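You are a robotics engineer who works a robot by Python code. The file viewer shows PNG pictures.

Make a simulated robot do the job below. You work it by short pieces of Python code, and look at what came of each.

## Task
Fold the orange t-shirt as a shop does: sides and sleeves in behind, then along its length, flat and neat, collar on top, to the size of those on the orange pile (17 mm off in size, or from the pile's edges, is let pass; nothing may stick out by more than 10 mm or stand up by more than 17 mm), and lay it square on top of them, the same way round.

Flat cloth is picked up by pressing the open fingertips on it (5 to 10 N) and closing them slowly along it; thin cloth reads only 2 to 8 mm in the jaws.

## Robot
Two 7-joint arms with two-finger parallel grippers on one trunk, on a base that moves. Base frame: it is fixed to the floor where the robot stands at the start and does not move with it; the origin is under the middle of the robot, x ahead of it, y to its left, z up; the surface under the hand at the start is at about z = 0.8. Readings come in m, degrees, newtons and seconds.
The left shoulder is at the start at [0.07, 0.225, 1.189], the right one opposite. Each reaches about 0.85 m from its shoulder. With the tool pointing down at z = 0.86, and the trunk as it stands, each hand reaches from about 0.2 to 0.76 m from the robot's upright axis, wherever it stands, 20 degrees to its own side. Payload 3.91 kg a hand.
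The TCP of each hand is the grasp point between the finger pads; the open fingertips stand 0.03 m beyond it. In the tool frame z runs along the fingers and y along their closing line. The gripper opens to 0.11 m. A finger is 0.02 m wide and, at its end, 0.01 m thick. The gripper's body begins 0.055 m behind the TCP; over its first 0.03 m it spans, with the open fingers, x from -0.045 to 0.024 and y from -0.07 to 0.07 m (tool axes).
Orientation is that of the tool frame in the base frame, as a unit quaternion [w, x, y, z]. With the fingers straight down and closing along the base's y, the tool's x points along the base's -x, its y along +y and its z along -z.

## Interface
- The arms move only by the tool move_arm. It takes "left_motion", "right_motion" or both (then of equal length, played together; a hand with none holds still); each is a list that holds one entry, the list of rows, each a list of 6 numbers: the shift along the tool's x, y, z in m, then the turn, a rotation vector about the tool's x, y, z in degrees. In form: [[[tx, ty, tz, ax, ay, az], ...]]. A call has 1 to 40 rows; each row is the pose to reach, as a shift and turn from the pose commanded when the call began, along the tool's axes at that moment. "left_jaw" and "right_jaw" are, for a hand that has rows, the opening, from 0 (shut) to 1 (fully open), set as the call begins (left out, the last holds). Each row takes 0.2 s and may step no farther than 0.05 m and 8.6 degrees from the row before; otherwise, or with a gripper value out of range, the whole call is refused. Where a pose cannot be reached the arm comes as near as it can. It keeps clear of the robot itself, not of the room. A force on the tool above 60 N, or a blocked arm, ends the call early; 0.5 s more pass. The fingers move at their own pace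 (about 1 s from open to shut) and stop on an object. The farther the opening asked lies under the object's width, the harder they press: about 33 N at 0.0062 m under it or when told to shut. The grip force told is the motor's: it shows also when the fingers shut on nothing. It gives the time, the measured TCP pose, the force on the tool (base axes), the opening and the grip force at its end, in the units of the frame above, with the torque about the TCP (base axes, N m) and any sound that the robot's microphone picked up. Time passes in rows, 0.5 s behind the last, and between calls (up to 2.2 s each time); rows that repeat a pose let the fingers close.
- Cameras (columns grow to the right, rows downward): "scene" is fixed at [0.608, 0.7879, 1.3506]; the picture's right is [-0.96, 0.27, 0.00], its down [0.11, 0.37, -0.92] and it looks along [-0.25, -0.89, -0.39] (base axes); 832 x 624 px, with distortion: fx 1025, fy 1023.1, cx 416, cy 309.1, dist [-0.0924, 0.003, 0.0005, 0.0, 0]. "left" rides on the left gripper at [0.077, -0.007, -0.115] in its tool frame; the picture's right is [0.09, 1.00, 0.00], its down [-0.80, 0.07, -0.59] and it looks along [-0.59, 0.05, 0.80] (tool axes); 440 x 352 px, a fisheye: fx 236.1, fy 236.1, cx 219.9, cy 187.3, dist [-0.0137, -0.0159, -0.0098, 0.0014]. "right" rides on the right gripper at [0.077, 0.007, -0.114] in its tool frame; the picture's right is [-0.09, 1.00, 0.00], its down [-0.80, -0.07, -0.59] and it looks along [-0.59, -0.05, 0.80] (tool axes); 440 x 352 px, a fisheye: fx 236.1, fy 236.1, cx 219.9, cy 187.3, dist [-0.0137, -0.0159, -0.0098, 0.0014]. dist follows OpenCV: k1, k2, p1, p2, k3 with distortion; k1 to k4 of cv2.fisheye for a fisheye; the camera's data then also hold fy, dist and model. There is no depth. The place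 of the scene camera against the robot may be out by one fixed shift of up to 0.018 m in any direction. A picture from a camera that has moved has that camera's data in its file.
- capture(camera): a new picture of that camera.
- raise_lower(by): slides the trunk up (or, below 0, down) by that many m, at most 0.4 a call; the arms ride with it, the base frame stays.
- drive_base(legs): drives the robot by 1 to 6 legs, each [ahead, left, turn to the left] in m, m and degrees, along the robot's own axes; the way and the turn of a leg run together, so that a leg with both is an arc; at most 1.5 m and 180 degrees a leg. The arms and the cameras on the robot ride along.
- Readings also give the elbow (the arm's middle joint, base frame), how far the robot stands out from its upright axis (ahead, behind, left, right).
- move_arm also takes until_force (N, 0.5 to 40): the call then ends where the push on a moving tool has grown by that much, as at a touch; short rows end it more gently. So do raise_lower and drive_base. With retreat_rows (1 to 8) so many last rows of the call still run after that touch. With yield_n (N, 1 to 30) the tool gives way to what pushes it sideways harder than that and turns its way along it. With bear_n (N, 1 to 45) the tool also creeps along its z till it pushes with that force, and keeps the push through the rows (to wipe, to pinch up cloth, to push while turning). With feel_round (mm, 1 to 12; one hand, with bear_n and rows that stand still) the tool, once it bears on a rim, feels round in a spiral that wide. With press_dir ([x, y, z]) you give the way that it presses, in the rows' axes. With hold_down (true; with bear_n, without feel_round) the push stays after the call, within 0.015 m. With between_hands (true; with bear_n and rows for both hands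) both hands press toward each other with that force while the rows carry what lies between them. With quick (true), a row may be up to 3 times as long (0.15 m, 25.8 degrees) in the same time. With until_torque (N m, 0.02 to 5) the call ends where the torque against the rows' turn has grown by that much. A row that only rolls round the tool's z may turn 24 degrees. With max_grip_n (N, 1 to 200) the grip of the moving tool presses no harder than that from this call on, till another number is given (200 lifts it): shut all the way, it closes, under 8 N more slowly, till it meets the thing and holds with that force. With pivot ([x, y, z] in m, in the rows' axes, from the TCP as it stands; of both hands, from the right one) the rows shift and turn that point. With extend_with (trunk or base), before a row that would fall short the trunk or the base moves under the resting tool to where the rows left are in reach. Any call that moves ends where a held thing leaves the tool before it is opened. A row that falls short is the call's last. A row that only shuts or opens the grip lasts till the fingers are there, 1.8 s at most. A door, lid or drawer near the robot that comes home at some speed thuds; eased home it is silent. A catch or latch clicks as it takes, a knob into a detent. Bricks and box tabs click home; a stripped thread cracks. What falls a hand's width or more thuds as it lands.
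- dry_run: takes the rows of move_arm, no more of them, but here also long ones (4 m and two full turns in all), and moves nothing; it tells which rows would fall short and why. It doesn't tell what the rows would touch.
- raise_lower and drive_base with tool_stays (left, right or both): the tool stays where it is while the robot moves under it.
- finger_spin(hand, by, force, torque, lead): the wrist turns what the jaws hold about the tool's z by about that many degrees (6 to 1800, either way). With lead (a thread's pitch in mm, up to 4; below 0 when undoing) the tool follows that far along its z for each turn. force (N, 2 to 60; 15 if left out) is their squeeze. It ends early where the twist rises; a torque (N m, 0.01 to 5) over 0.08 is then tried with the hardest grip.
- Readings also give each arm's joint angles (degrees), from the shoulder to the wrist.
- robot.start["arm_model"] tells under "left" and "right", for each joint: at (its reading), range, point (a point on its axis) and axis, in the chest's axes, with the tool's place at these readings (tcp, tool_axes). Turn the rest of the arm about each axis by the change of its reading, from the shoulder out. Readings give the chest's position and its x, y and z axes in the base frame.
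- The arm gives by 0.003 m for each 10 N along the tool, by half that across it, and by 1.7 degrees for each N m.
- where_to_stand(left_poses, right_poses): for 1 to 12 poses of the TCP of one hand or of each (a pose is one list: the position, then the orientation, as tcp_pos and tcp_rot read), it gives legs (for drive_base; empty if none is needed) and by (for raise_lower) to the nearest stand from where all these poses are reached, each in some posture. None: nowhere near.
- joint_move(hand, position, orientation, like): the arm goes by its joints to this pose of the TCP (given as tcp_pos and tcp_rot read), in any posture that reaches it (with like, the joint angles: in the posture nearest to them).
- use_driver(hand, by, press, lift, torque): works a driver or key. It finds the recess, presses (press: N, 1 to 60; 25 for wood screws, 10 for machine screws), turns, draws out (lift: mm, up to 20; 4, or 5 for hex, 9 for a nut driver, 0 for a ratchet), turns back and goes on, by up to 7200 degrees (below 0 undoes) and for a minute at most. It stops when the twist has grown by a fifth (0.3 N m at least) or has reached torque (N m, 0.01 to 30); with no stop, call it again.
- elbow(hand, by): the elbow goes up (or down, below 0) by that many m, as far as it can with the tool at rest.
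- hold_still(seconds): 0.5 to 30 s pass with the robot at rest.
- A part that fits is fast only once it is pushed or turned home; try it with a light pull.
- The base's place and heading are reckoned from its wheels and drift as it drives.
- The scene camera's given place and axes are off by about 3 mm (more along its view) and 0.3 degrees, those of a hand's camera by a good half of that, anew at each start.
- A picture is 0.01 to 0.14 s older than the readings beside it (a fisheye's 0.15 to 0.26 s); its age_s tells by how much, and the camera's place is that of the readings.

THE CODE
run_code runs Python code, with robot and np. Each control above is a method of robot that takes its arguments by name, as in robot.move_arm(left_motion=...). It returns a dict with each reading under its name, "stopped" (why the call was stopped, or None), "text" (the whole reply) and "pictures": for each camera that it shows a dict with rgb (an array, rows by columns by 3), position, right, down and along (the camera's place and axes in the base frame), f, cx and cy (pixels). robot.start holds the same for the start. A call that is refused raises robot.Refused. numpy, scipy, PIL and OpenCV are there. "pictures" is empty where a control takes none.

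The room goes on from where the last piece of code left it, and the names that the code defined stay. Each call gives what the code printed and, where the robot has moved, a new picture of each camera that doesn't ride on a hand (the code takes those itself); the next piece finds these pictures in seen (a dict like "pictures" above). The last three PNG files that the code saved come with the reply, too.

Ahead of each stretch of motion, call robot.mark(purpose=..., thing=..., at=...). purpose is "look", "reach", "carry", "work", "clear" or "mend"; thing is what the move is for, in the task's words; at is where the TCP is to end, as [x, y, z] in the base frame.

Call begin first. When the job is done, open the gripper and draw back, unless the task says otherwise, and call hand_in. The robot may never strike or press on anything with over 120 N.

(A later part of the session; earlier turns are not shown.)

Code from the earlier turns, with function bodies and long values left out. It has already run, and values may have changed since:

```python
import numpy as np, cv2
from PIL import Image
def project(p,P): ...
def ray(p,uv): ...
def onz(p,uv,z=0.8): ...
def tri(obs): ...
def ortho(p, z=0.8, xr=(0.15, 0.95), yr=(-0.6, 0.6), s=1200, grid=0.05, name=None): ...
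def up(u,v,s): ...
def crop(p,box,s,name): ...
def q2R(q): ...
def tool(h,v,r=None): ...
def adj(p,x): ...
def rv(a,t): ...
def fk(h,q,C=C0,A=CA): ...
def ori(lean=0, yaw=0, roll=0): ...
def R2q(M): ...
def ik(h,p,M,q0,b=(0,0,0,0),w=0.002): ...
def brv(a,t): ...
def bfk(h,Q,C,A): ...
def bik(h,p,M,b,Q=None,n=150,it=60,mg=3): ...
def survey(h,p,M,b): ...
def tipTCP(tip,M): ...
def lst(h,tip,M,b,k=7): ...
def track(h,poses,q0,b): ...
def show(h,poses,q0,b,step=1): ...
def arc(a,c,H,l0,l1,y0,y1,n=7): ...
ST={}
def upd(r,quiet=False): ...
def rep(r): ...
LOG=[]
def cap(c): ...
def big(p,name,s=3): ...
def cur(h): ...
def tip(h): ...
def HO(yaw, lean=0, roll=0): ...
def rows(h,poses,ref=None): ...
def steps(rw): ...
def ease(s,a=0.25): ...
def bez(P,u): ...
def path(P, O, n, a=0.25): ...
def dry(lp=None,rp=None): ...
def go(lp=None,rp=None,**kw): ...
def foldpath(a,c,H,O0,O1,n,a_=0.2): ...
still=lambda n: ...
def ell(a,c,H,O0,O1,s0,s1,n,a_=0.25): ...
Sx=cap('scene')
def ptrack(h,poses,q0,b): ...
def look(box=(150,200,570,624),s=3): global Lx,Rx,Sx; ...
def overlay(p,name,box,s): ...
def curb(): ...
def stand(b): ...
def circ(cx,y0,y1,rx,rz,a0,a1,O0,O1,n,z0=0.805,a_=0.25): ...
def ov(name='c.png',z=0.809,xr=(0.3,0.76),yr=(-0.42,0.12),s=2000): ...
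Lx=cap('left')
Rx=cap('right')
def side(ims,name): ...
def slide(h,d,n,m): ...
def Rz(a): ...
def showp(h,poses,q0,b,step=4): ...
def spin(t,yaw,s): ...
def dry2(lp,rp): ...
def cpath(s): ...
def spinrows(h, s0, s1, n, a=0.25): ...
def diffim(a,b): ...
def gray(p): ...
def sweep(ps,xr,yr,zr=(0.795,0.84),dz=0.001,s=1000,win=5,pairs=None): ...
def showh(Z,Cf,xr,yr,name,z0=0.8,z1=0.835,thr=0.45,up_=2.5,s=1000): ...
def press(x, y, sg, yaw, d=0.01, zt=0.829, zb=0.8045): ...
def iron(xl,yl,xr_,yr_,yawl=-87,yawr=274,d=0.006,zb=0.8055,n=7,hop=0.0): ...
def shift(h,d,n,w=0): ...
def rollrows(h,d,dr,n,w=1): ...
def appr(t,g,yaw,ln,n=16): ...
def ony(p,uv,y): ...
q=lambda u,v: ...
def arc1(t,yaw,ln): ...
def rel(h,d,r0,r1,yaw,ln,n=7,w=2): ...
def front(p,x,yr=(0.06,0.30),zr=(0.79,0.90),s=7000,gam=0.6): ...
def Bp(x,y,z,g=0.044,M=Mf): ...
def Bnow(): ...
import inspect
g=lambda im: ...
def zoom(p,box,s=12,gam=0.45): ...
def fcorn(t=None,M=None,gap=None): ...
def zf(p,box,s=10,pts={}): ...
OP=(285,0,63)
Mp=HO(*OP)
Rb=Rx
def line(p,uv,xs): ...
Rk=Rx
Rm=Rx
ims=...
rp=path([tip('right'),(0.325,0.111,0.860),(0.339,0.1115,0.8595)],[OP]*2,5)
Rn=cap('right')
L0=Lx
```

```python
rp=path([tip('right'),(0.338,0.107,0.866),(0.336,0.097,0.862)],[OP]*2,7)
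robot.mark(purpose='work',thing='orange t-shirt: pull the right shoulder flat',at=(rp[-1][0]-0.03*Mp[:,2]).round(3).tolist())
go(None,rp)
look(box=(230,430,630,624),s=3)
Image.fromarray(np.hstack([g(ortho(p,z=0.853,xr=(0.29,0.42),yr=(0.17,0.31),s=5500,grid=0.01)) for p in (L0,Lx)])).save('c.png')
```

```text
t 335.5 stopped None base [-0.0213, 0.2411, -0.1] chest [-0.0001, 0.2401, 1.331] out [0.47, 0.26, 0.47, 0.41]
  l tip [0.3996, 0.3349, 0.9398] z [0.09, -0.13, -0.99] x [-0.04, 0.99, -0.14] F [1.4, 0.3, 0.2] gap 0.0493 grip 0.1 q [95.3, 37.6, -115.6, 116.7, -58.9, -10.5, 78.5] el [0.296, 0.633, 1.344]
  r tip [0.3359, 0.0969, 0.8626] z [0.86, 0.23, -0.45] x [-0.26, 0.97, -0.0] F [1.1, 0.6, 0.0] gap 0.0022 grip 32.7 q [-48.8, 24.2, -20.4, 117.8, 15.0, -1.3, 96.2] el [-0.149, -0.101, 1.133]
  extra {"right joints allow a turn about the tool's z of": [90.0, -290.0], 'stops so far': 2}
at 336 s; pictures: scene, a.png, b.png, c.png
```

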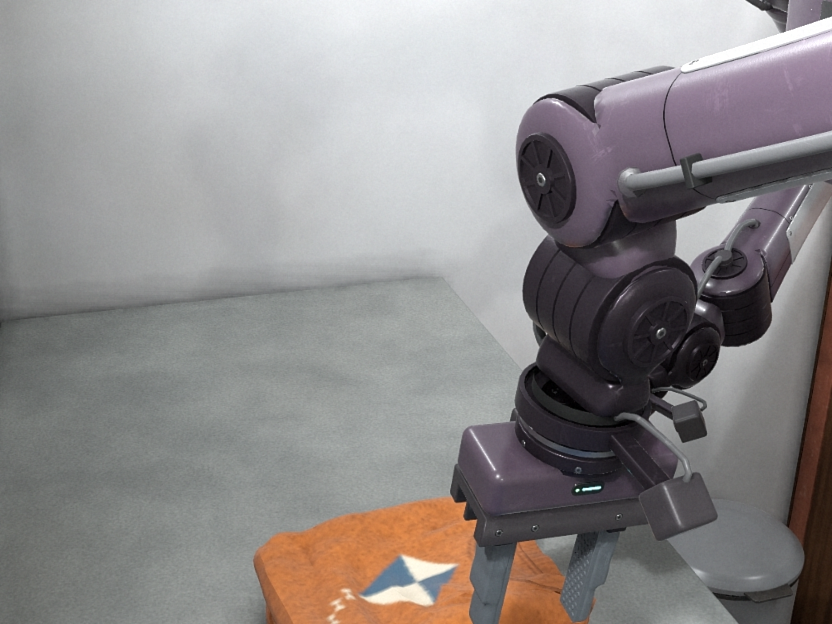

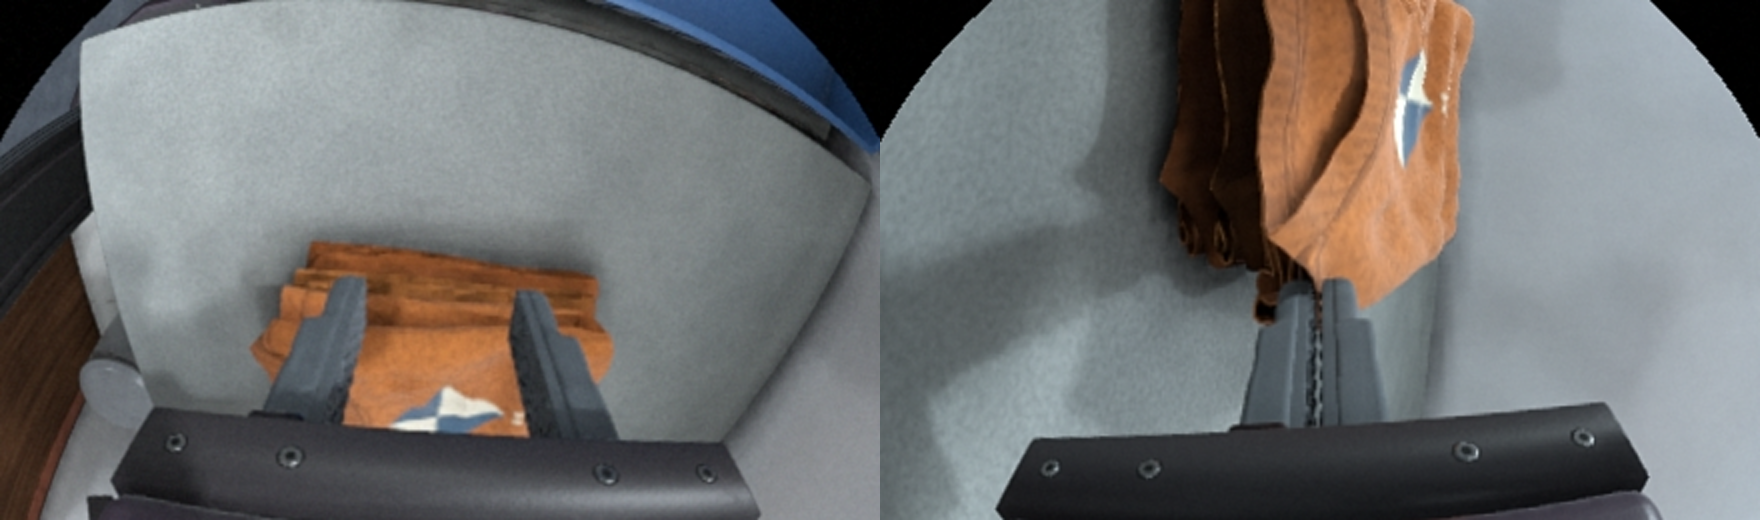

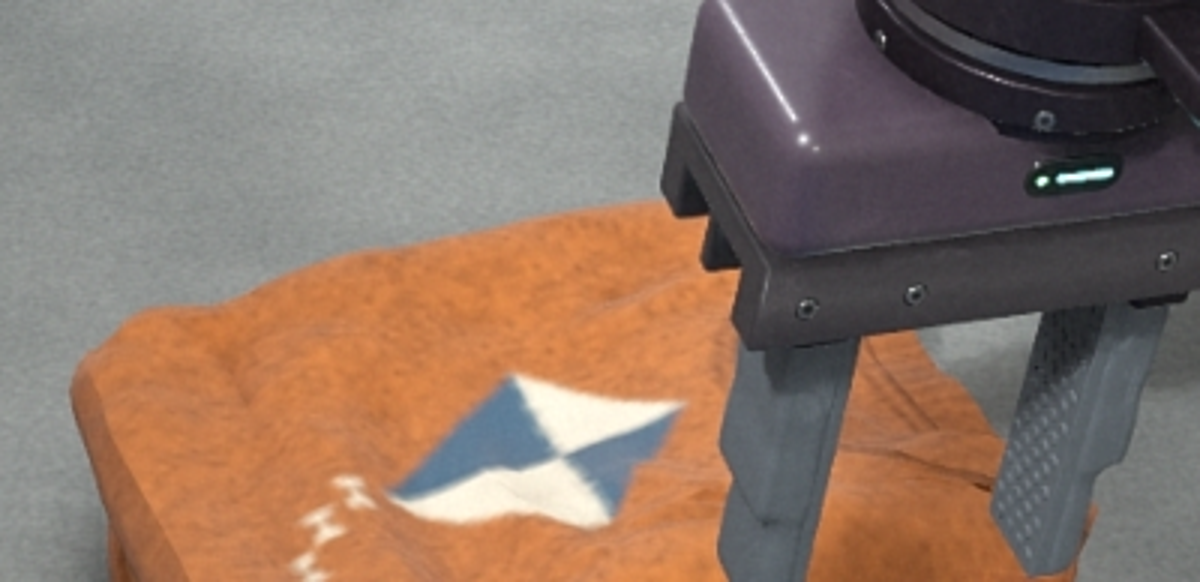

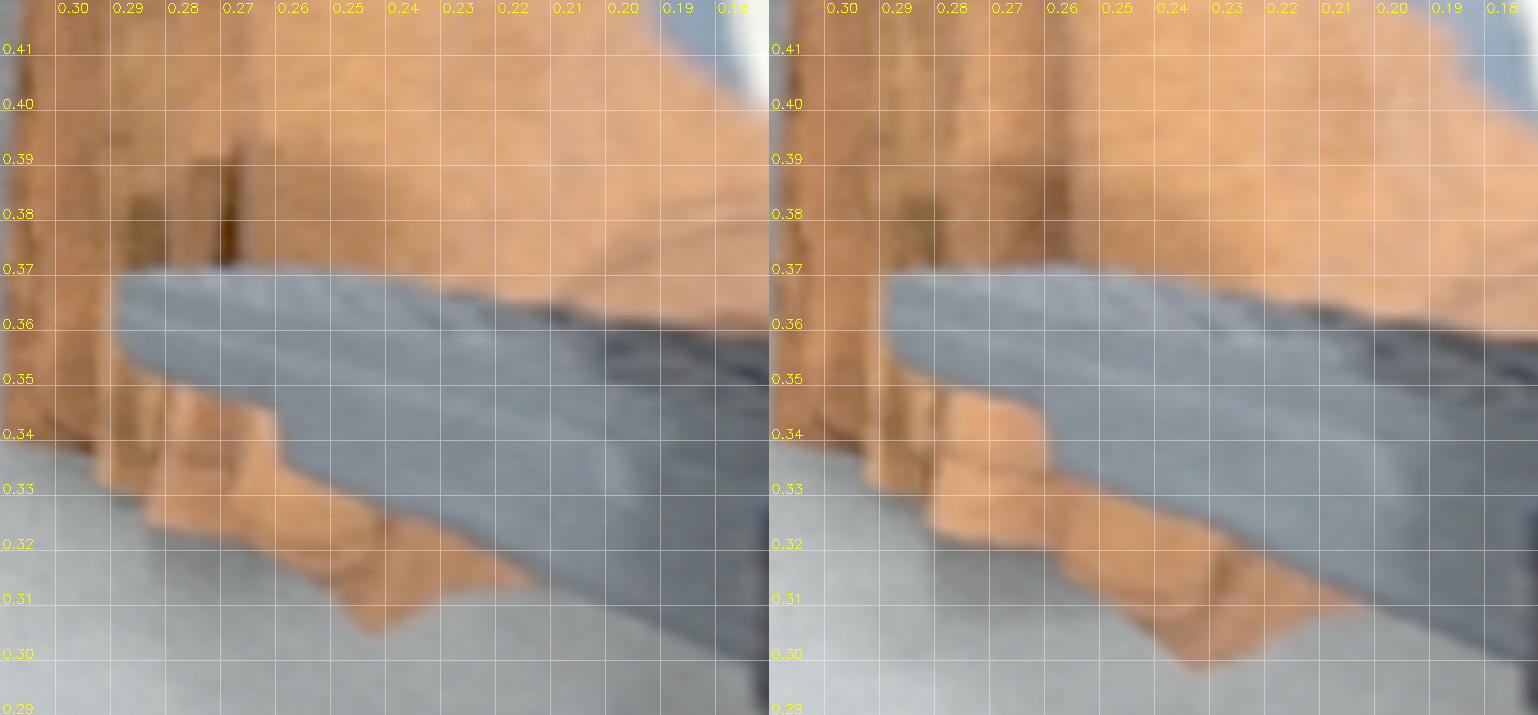

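```python
L1=Lx
lp=path([tip('left'),(0.39,0.27,0.935),(0.385,0.232,0.905)],[(-88,8,5),(-88,-8,5)],8)
t=robot.dry_run(left_motion=rows('left',lp))['text'];print(t)
showp('left',lp,np.array(ST['left_joint angles']),curb(),3)
if t.startswith('every'):
    robot.mark(purpose='look',thing='orange t-shirt (left edge)',at=(lp[-1][0]-0.03*lp[-1][1][:,2]).round(3).tolist())
    go(lp,None)
    look(box=(230,430,630,624),s=3)
    print(Lx['position'])
    Image.fromarray(g(ortho(Lx,z=0.848,xr=(0.28,0.56),yr=(0.16,0.32),s=4500,grid=0.01))).save('c.png')
```

```text
every row is in reach
   l [0.399, 0.33, 0.939] [94, 35, -115, 112, -58, -8, 76] [0.31, 0.62, 1.34] 0.0
   l [0.391, 0.277, 0.929] [92, 18, -114, 104, -66, -8, 87] [0.34, 0.54, 1.34] 0.0
   l [0.385, 0.235, 0.907] [89, 2, -115, 92, -72, -6, 92] [0.35, 0.46, 1.32] 0.0
   l [0.385, 0.232, 0.905] [89, 1, -115, 91, -72, -5, 92] [0.35, 0.45, 1.32] 0.0
t 337.4 stopped None base [-0.0213, 0.2411, -0.1] chest [-0.0, 0.2384, 1.3328] out [0.46, 0.26, 0.29, 0.41]
  l tip [0.3849, 0.2308, 0.9046] z [0.09, 0.14, -0.99] x [-0.03, 0.99, 0.14] F [0.9, 1.8, 0.9] gap 0.0493 grip 0.1 q [89.4, 0.7, -114.6, 94.0, -73.9, -7.8, 95.3] el [0.348, 0.45, 1.32]
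  r tip [0.3358, 0.096, 0.8623] z [0.86, 0.23, -0.45] x [-0.26, 0.97, 0.0] F [1.0, 0.4, -0.2] gap 0.0022 grip 33.1 q [-48.6, 24.1, -20.5, 117.4, 15.0, -1.1, 96.2] el [-0.149, -0.101, 1.134]
  extra {"left joints allow a turn about the tool's z of": [190.0, -80.0], 'stops so far': 2}
[0.3622 0.2866 1.0573]
at 337 s; pictures: scene, a.png, b.png, c.png
```

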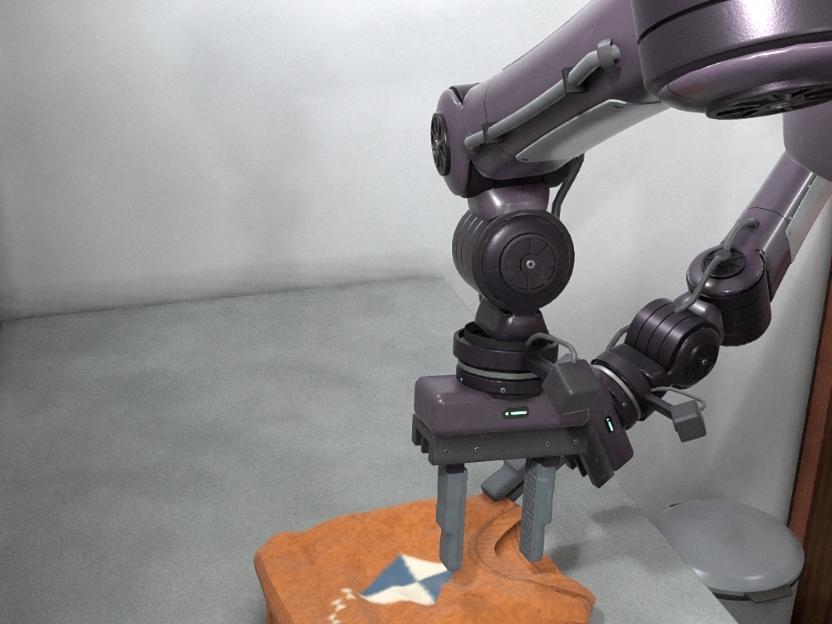

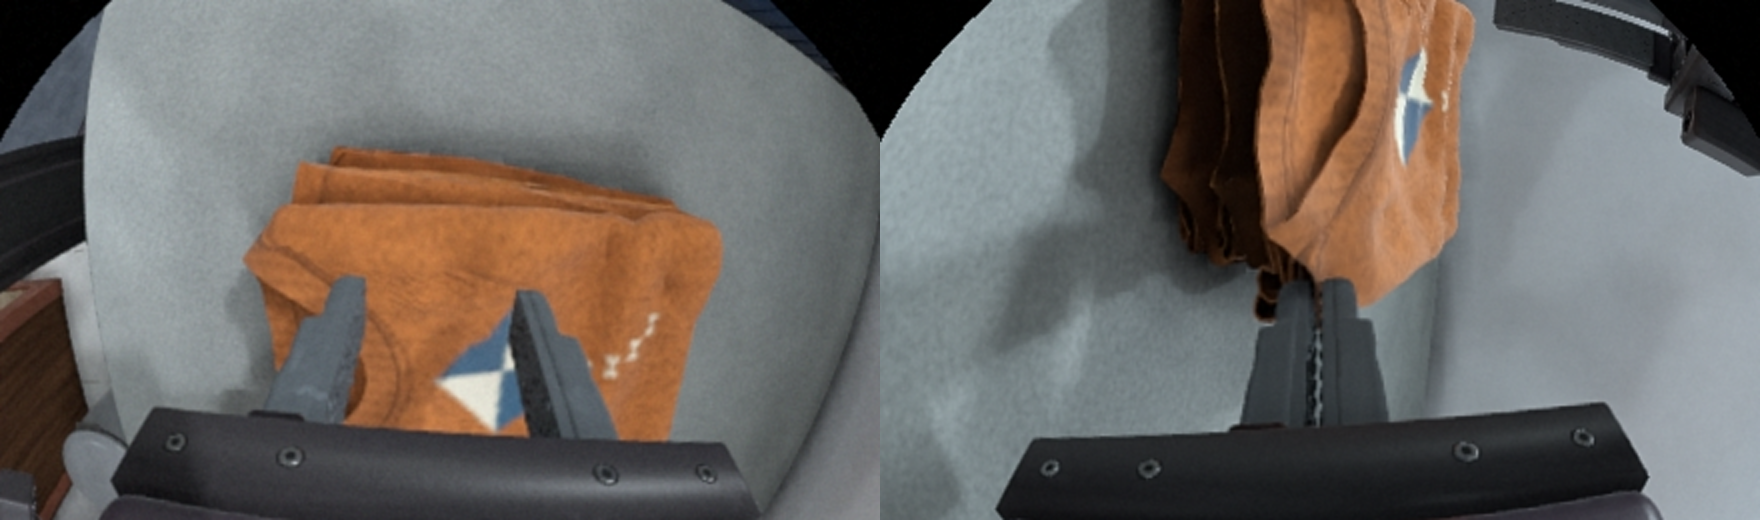

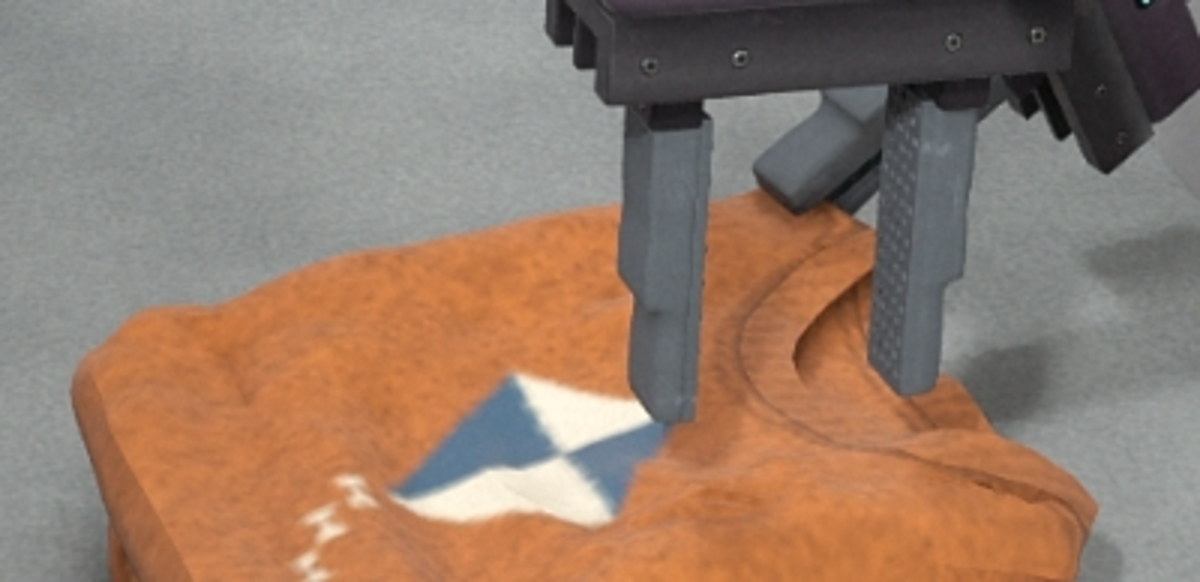

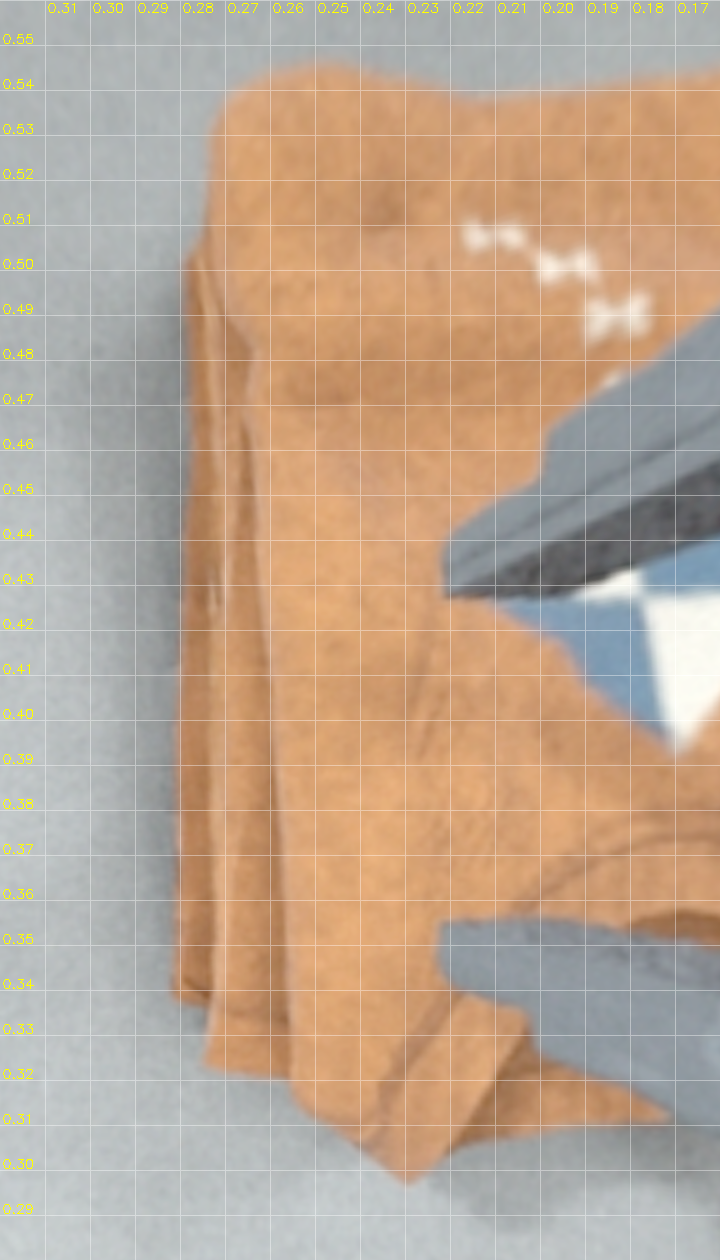

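```python
Image.fromarray(zoom(Rx,(135,80,255,185),11,0.4)).save('a.png')
for nm,uv in dict(lobe=(192,161.5),lobe2=(188.5,157),inner=(192,151)).items(): print(nm,line(Rx,uv,(0.335,0.34,0.345,0.35)))
Image.fromarray(g(ortho(Sx,z=0.862,xr=(0.28,0.56),yr=(0.05,0.30),s=3500,grid=0.02))).save('b.png')
```

```text
lobe [[0.335, 0.0867, 0.8397], [0.34, 0.0848, 0.8363], [0.345, 0.083, 0.833], [0.35, 0.0812, 0.8297]]
lobe2 [[0.335, 0.0897, 0.8366], [0.34, 0.088, 0.8331], [0.345, 0.0863, 0.8297], [0.35, 0.0845, 0.8262]]
inner [[0.335, 0.0948, 0.8398], [0.34, 0.0932, 0.8364], [0.345, 0.0917, 0.8331], [0.35, 0.0901, 0.8298]]
at 337 s; pictures: a.png, b.png
```

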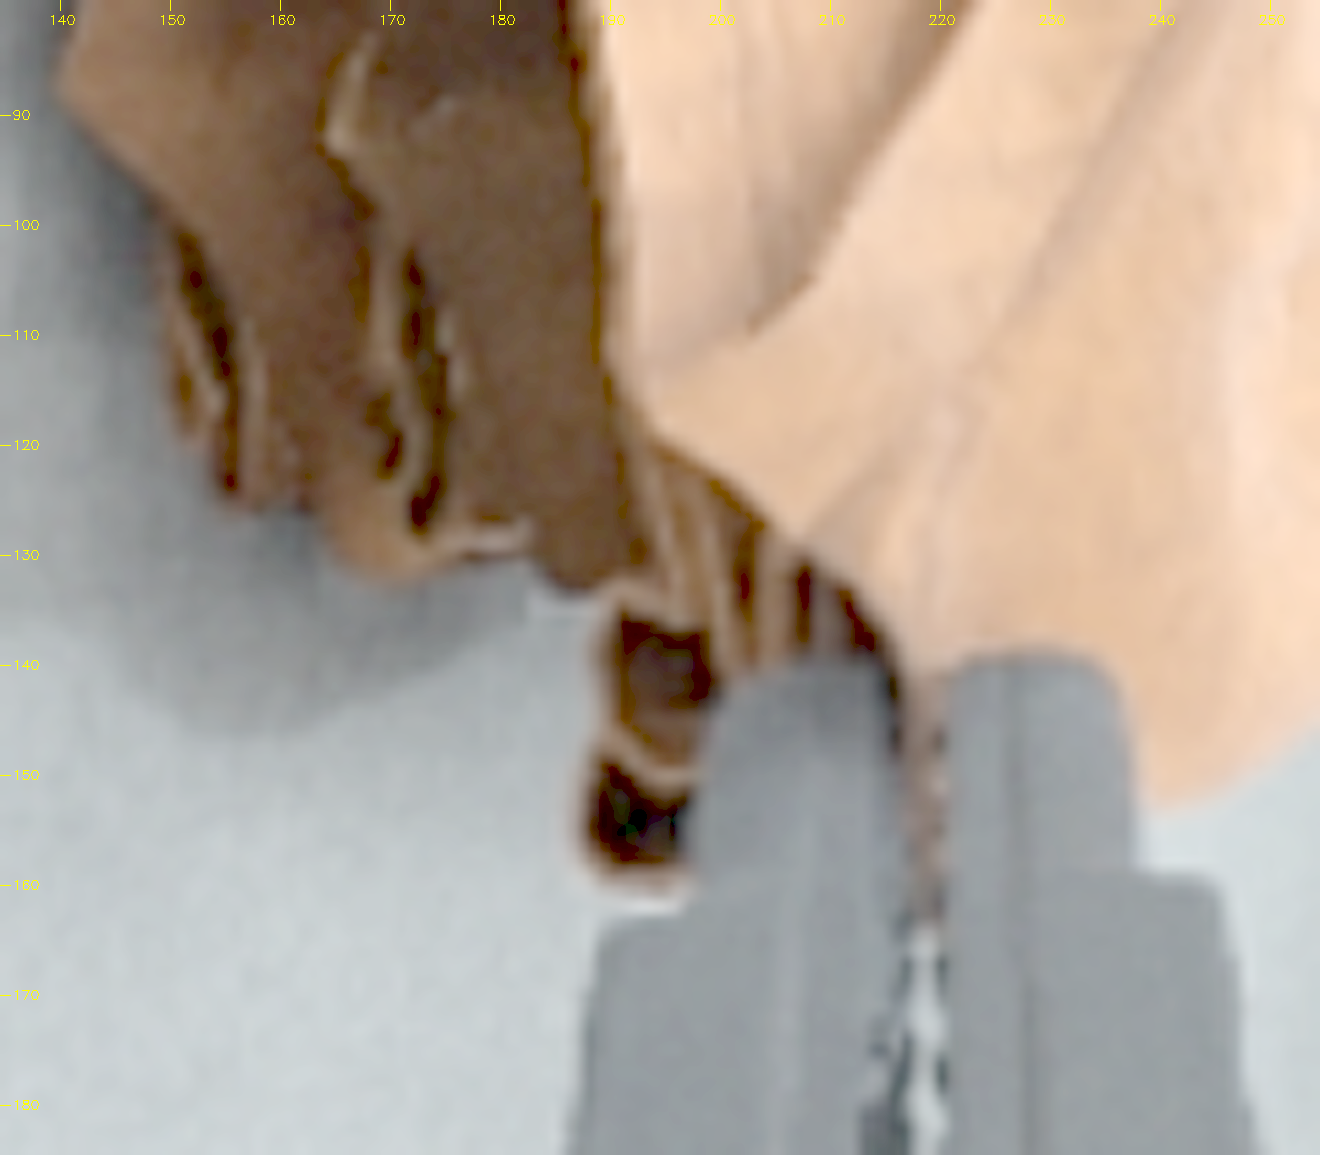

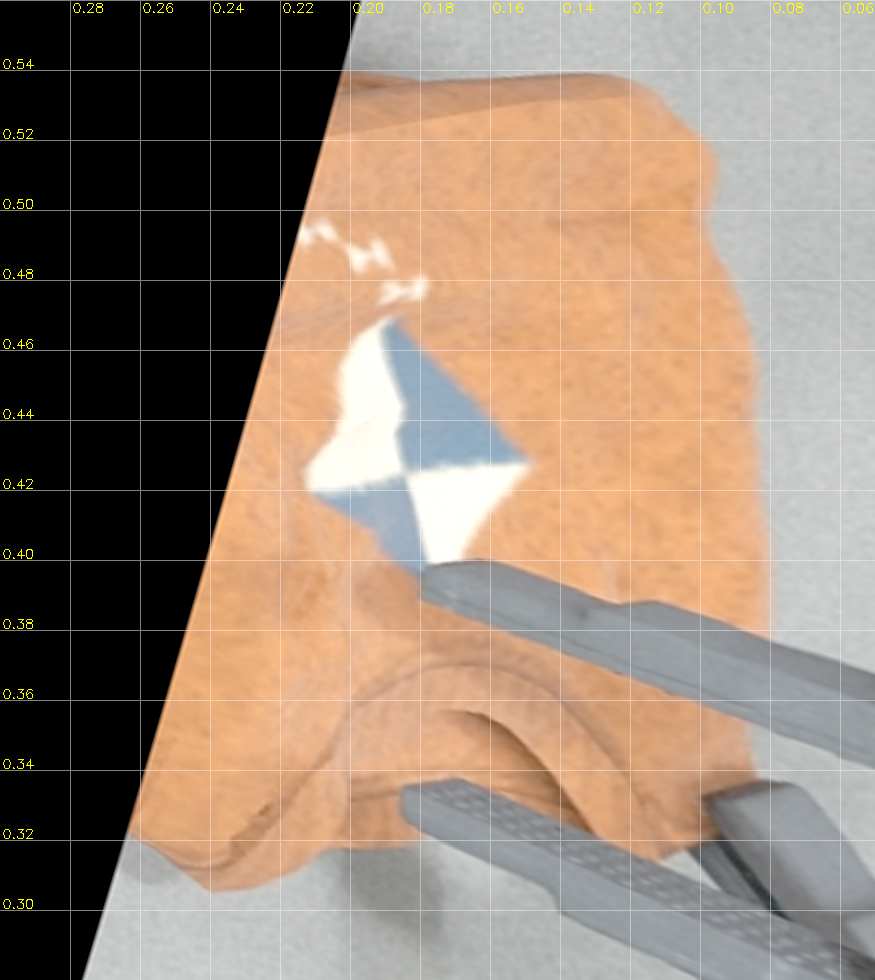

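```python
L2=Lx
lp=path([tip('left'),(0.352,0.237,0.895),(0.348,0.238,0.875),(0.348,0.238,0.848)],[(-88,-8,5),(-88,-5,0)],9)
t=robot.dry_run(left_motion=rows('left',lp))['text'];print(t)
if t.startswith('every'):
    robot.mark(purpose='work',thing='orange t-shirt: steady the left shoulder',at=(lp[-1][0]-0.03*lp[-1][1][:,2]).round(3).tolist())
    go(lp+[lp[-1]],None,left_jaw=0.0)
    look(box=(230,430,630,624),s=3)
    Image.fromarray(g(ortho(Lx,z=0.848,xr=(0.28,0.56),yr=(0.16,0.32),s=4500,grid=0.01))).save('c.png')
```

```text
every row is in reach
t 339.5 stopped None base [-0.0213, 0.2411, -0.1] chest [-0.0001, 0.2391, 1.3328] out [0.45, 0.26, 0.29, 0.41]
  l tip [0.3476, 0.2381, 0.8485] z [-0.0, 0.08, -1.0] x [-0.04, 1.0, 0.08] F [-0.6, -0.5, 2.0] gap 0.0 grip 24.9 q [81.8, 3.8, -117.6, 93.8, -67.3, -10.8, 92.6] el [0.344, 0.466, 1.279]
  r tip [0.3358, 0.0963, 0.8624] z [0.86, 0.23, -0.45] x [-0.26, 0.97, 0.0] F [0.6, 0.4, -0.2] gap 0.0022 grip 32.8 q [-48.6, 24.1, -20.5, 117.4, 14.9, -1.1, 96.2] el [-0.149, -0.101, 1.134]
  extra {"left joints allow a turn about the tool's z of": [280.0, -90.0], 'stops so far': 2}
at 340 s; pictures: scene, a.png, b.png, c.png
```

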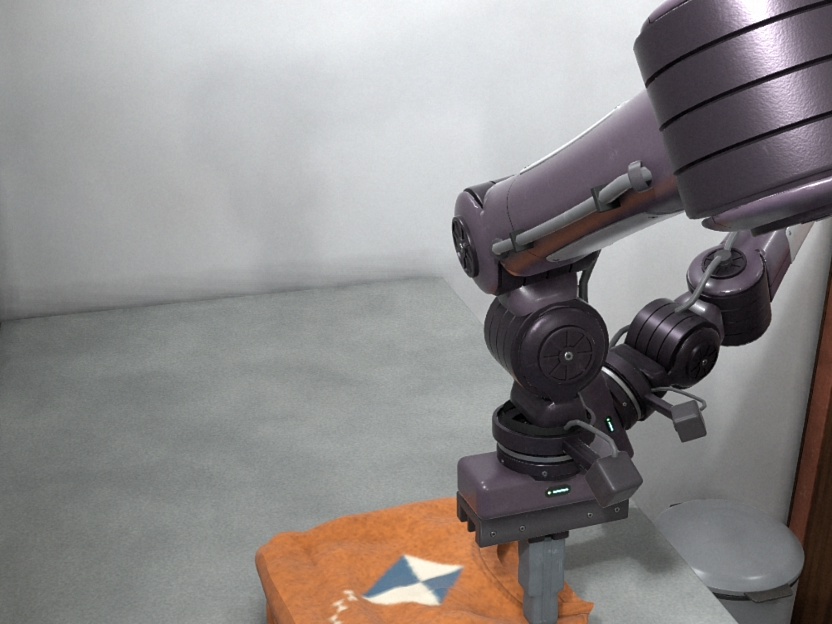

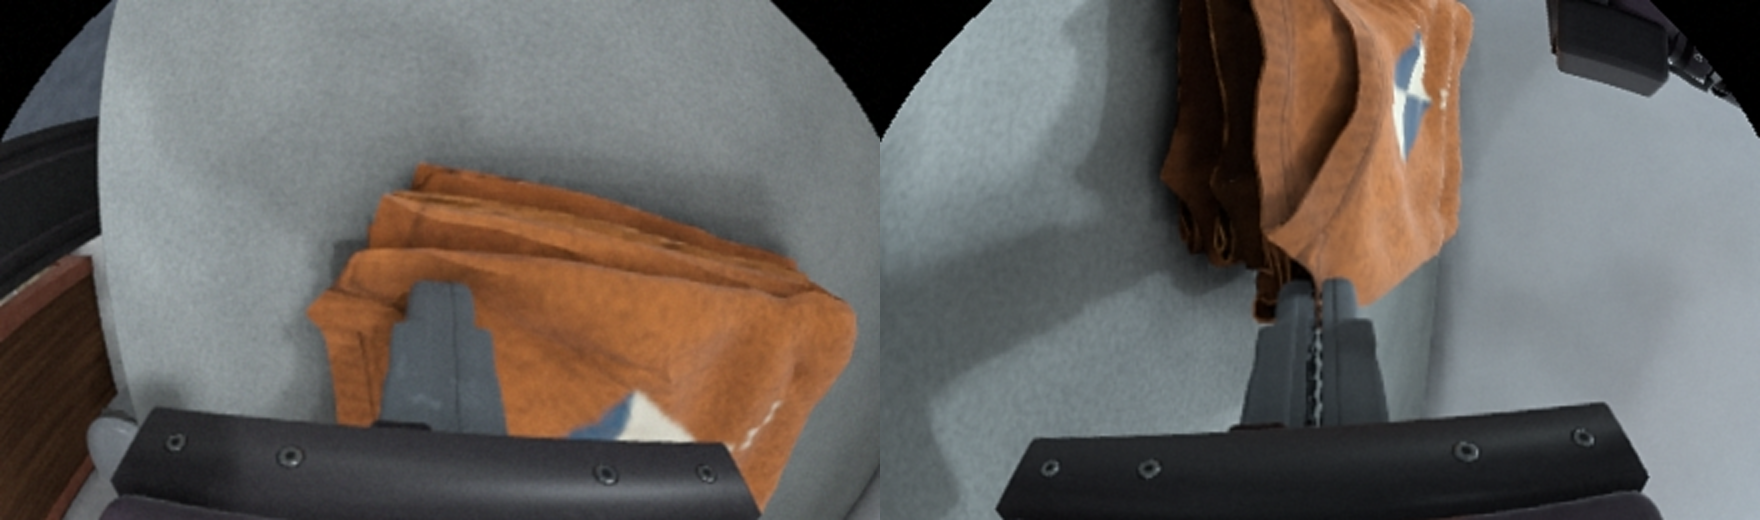

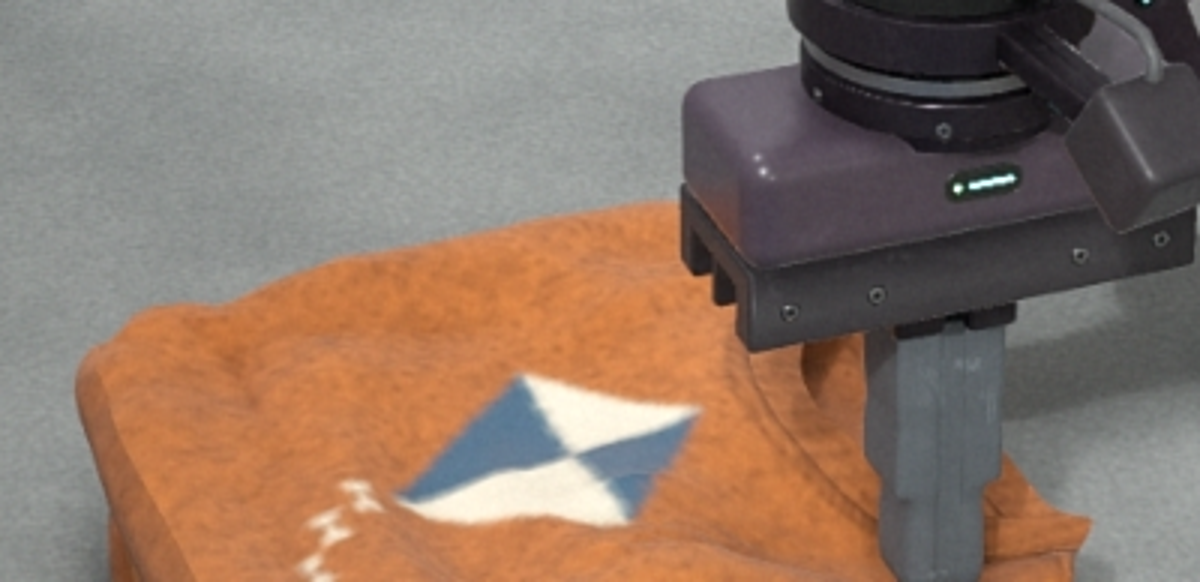

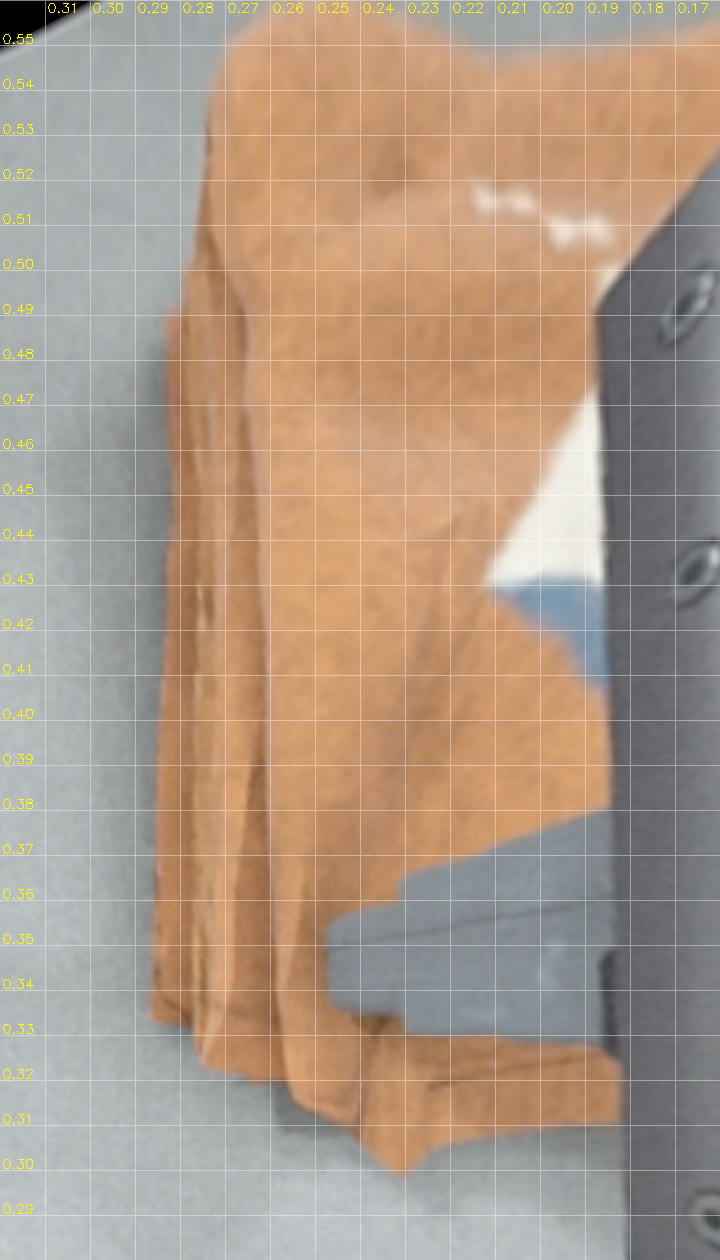

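```python
Ml=cur('left')[1]
lp=path([tip('left'),(0.3476,0.238,0.843)],[(-88,-5,0)]*2,4)
rp=path([tip('right'),(0.336,0.096,0.863)],[OP]*2,4)
robot.mark(purpose='reach',thing='orange t-shirt (right side fold of the top half)',at=(rp[-1][0]-0.03*Mp[:,2]).round(3).tolist())
go(lp,rp,right_jaw=0.22)
look(box=(230,430,630,624),s=3)
Ro=Rx
Image.fromarray(zf(Ro,(165,85,285,190),11,fcorn())).save('c.png')
```

```text
t 341.0 stopped None base [-0.0213, 0.2411, -0.1] chest [-0.0001, 0.2388, 1.3328] out [0.45, 0.26, 0.29, 0.41]
  l tip [0.3478, 0.2384, 0.843] z [-0.01, 0.09, -1.0] x [-0.03, 1.0, 0.09] F [0.6, 0.2, 2.1] gap 0.0 grip 24.7 q [81.2, 3.6, -117.9, 92.5, -66.9, -10.5, 91.7] el [0.343, 0.465, 1.276]
  r tip [0.3359, 0.0959, 0.8625] z [0.86, 0.23, -0.45] x [-0.26, 0.97, 0.0] F [0.6, 0.2, -1.6] gap 0.0242 grip 0.0 q [-48.6, 24.2, -20.5, 117.5, 14.9, -1.2, 96.3] el [-0.149, -0.101, 1.134]
  extra {"left joints allow a turn about the tool's z of": [280.0, -90.0], "right joints allow a turn about the tool's z of": [90.0, -290.0], 'stops so far': 2}
at 341 s; pictures: scene, a.png, b.png, c.png
```

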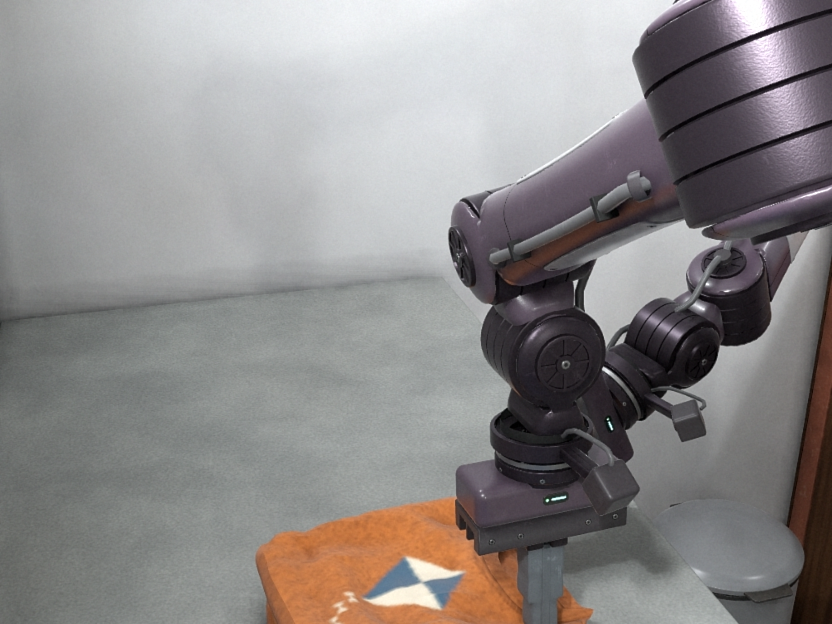

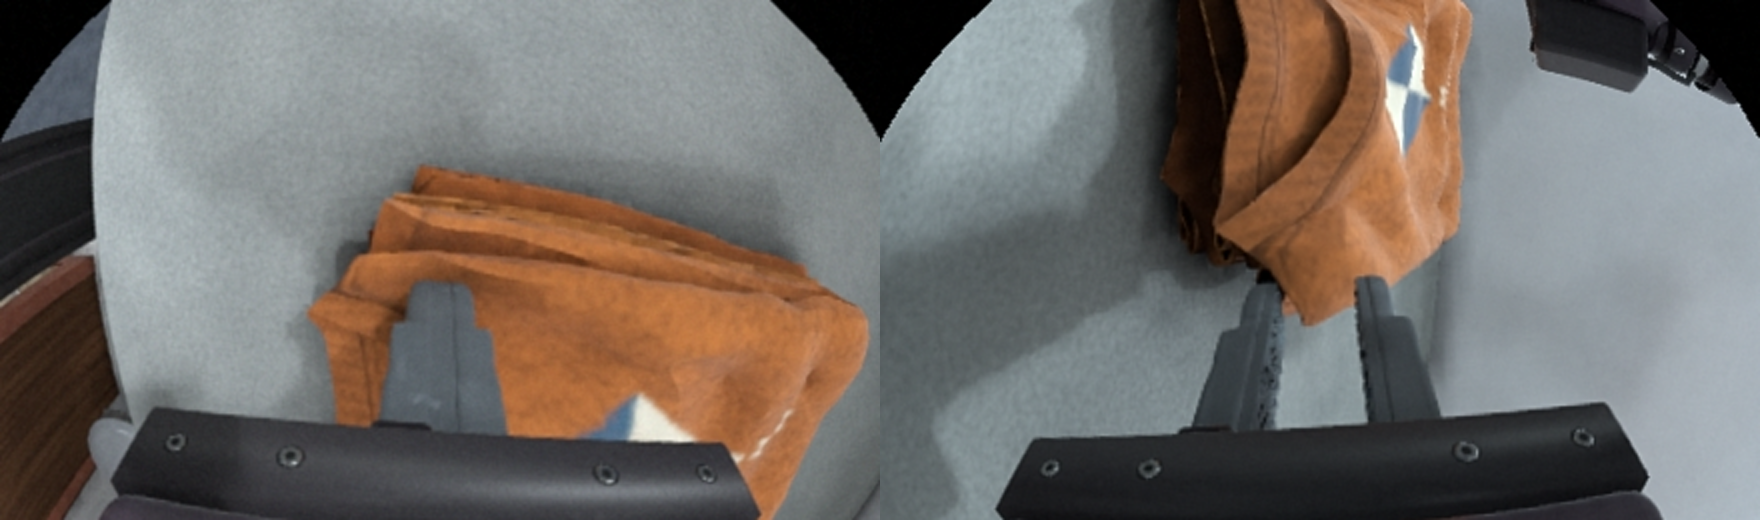

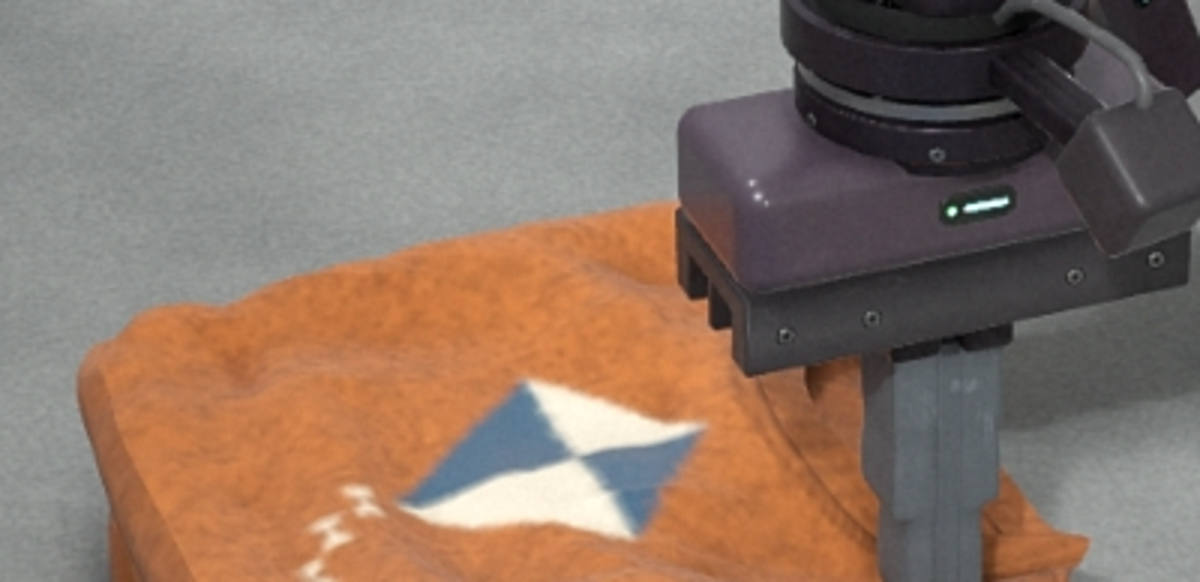

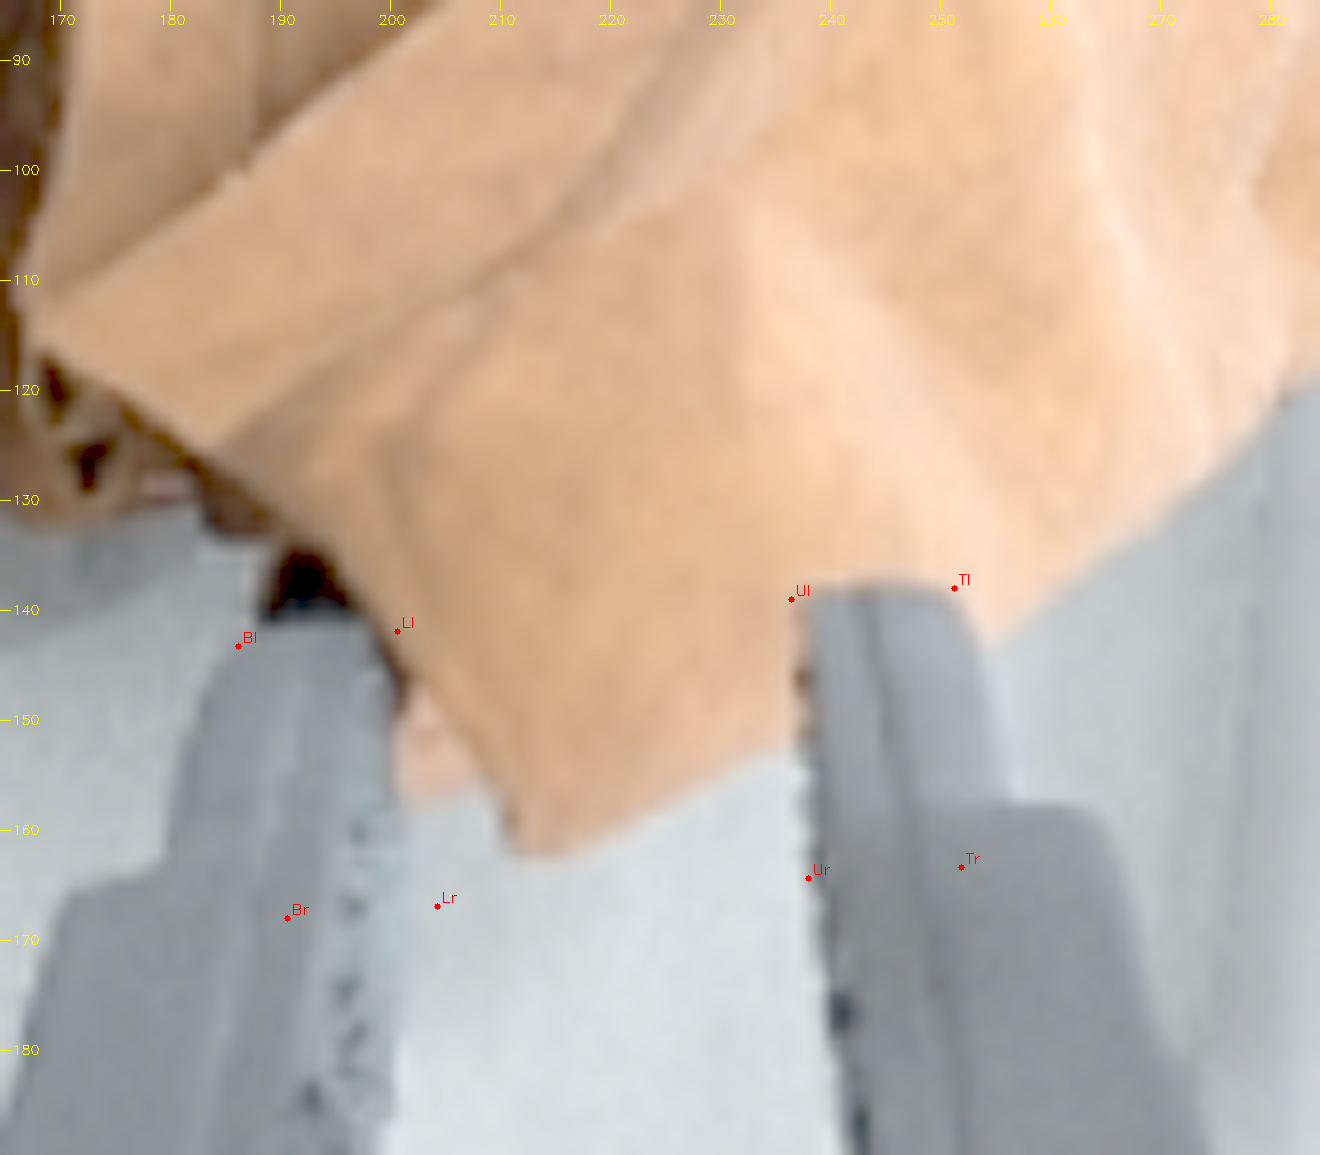

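```python
OS=(355,0,63);Ms=HO(*OS);print(Ms.round(3))
rp=path([tip('right'),(0.322,0.085,0.864),(0.325,0.055,0.866),(0.362,0.055,0.866),(0.364,0.070,0.864)],[OP,OP,(320,0,63),OS,OS],16)
t=robot.dry_run(right_motion=rows('right',rp+path([rp[-1][0],(0.365,0.105,0.858)],[OS]*2,3)))['text'];print(t)
showp('right',rp,np.array(ST['right_joint angles']),curb(),3)
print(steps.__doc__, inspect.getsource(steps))
```

```text
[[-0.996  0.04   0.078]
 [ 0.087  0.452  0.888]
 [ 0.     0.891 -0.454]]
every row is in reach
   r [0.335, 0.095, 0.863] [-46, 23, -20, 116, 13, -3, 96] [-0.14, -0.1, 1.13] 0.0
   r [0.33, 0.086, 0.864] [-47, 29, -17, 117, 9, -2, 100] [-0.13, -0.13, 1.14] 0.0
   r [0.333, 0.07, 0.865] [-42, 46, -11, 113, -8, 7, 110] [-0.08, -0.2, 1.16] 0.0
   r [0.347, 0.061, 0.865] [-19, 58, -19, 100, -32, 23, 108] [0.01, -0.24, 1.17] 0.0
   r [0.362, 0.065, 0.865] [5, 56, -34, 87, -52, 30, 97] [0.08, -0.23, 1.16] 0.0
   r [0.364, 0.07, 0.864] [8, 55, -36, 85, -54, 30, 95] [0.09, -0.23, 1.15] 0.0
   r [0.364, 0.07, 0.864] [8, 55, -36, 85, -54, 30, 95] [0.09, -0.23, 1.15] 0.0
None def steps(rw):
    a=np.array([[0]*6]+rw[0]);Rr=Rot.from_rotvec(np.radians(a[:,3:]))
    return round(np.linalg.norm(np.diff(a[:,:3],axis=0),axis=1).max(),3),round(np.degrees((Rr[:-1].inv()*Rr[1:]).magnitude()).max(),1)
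at 341 s; pictures: scene
```

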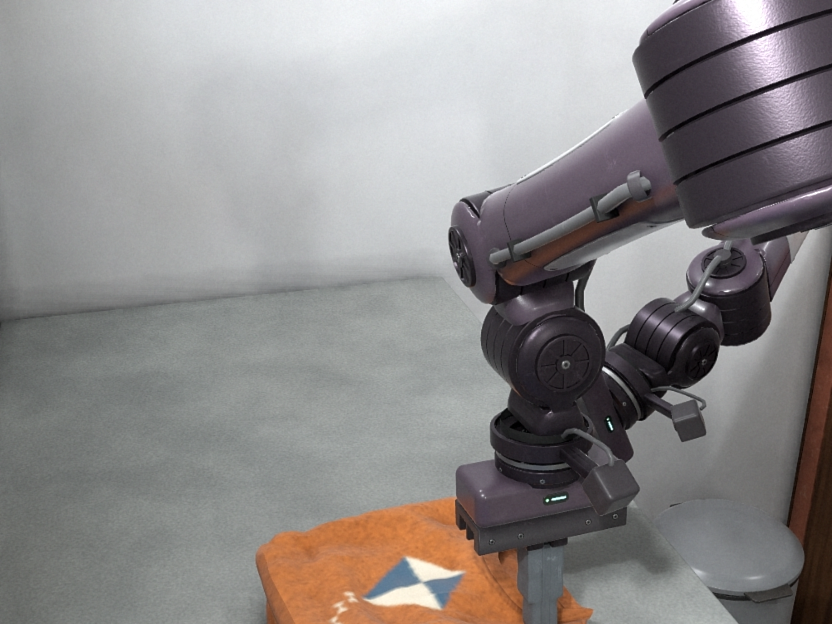

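```python
print(steps(rows('right',rp)))
if steps(rows('right',rp))[1]>8.5:
    rp=path([tip('right'),(0.322,0.085,0.864),(0.325,0.055,0.866),(0.362,0.055,0.866),(0.364,0.070,0.864)],[OP,OP,(320,0,63),OS,OS],19)
robot.mark(purpose='reach',thing='orange t-shirt (right side fold of the top half)',at=(rp[-1][0]-0.03*Ms[:,2]).round(3).tolist())
go(None,rp)
look(box=(230,430,630,624),s=3)
Rr=Rx;print(Rr['position'])
Image.fromarray(zf(Rr,(150,50,300,190),9,fcorn())).save('c.png')
```

```text
(np.float64(0.01), np.float64(8.7))
t 345.2 stopped None base [-0.0213, 0.2411, -0.1] chest [0.0015, 0.2377, 1.3315] out [0.45, 0.26, 0.29, 0.55]
  l tip [0.347, 0.2387, 0.8428] z [-0.01, 0.09, -1.0] x [-0.03, 1.0, 0.09] F [1.0, 0.3, 1.2] gap 0.0 grip 25.1 q [82.3, 3.3, -119.1, 93.5, -65.9, -9.9, 92.7] el [0.344, 0.464, 1.28]
  r tip [0.3645, 0.07, 0.8638] z [0.08, 0.89, -0.45] x [-1.0, 0.08, 0.0] F [0.3, -1.7, -1.6] gap 0.0242 grip 0.1 q [4.2, 57.3, -34.1, 89.7, -52.9, 30.0, 96.4] el [0.075, -0.231, 1.16]
  extra {"right joints allow a turn about the tool's z of": [90.0, -290.0], 'stops so far': 2}
[ 0.2773 -0.0483  0.9356]
at 345 s; pictures: scene, a.png, b.png, c.png
```

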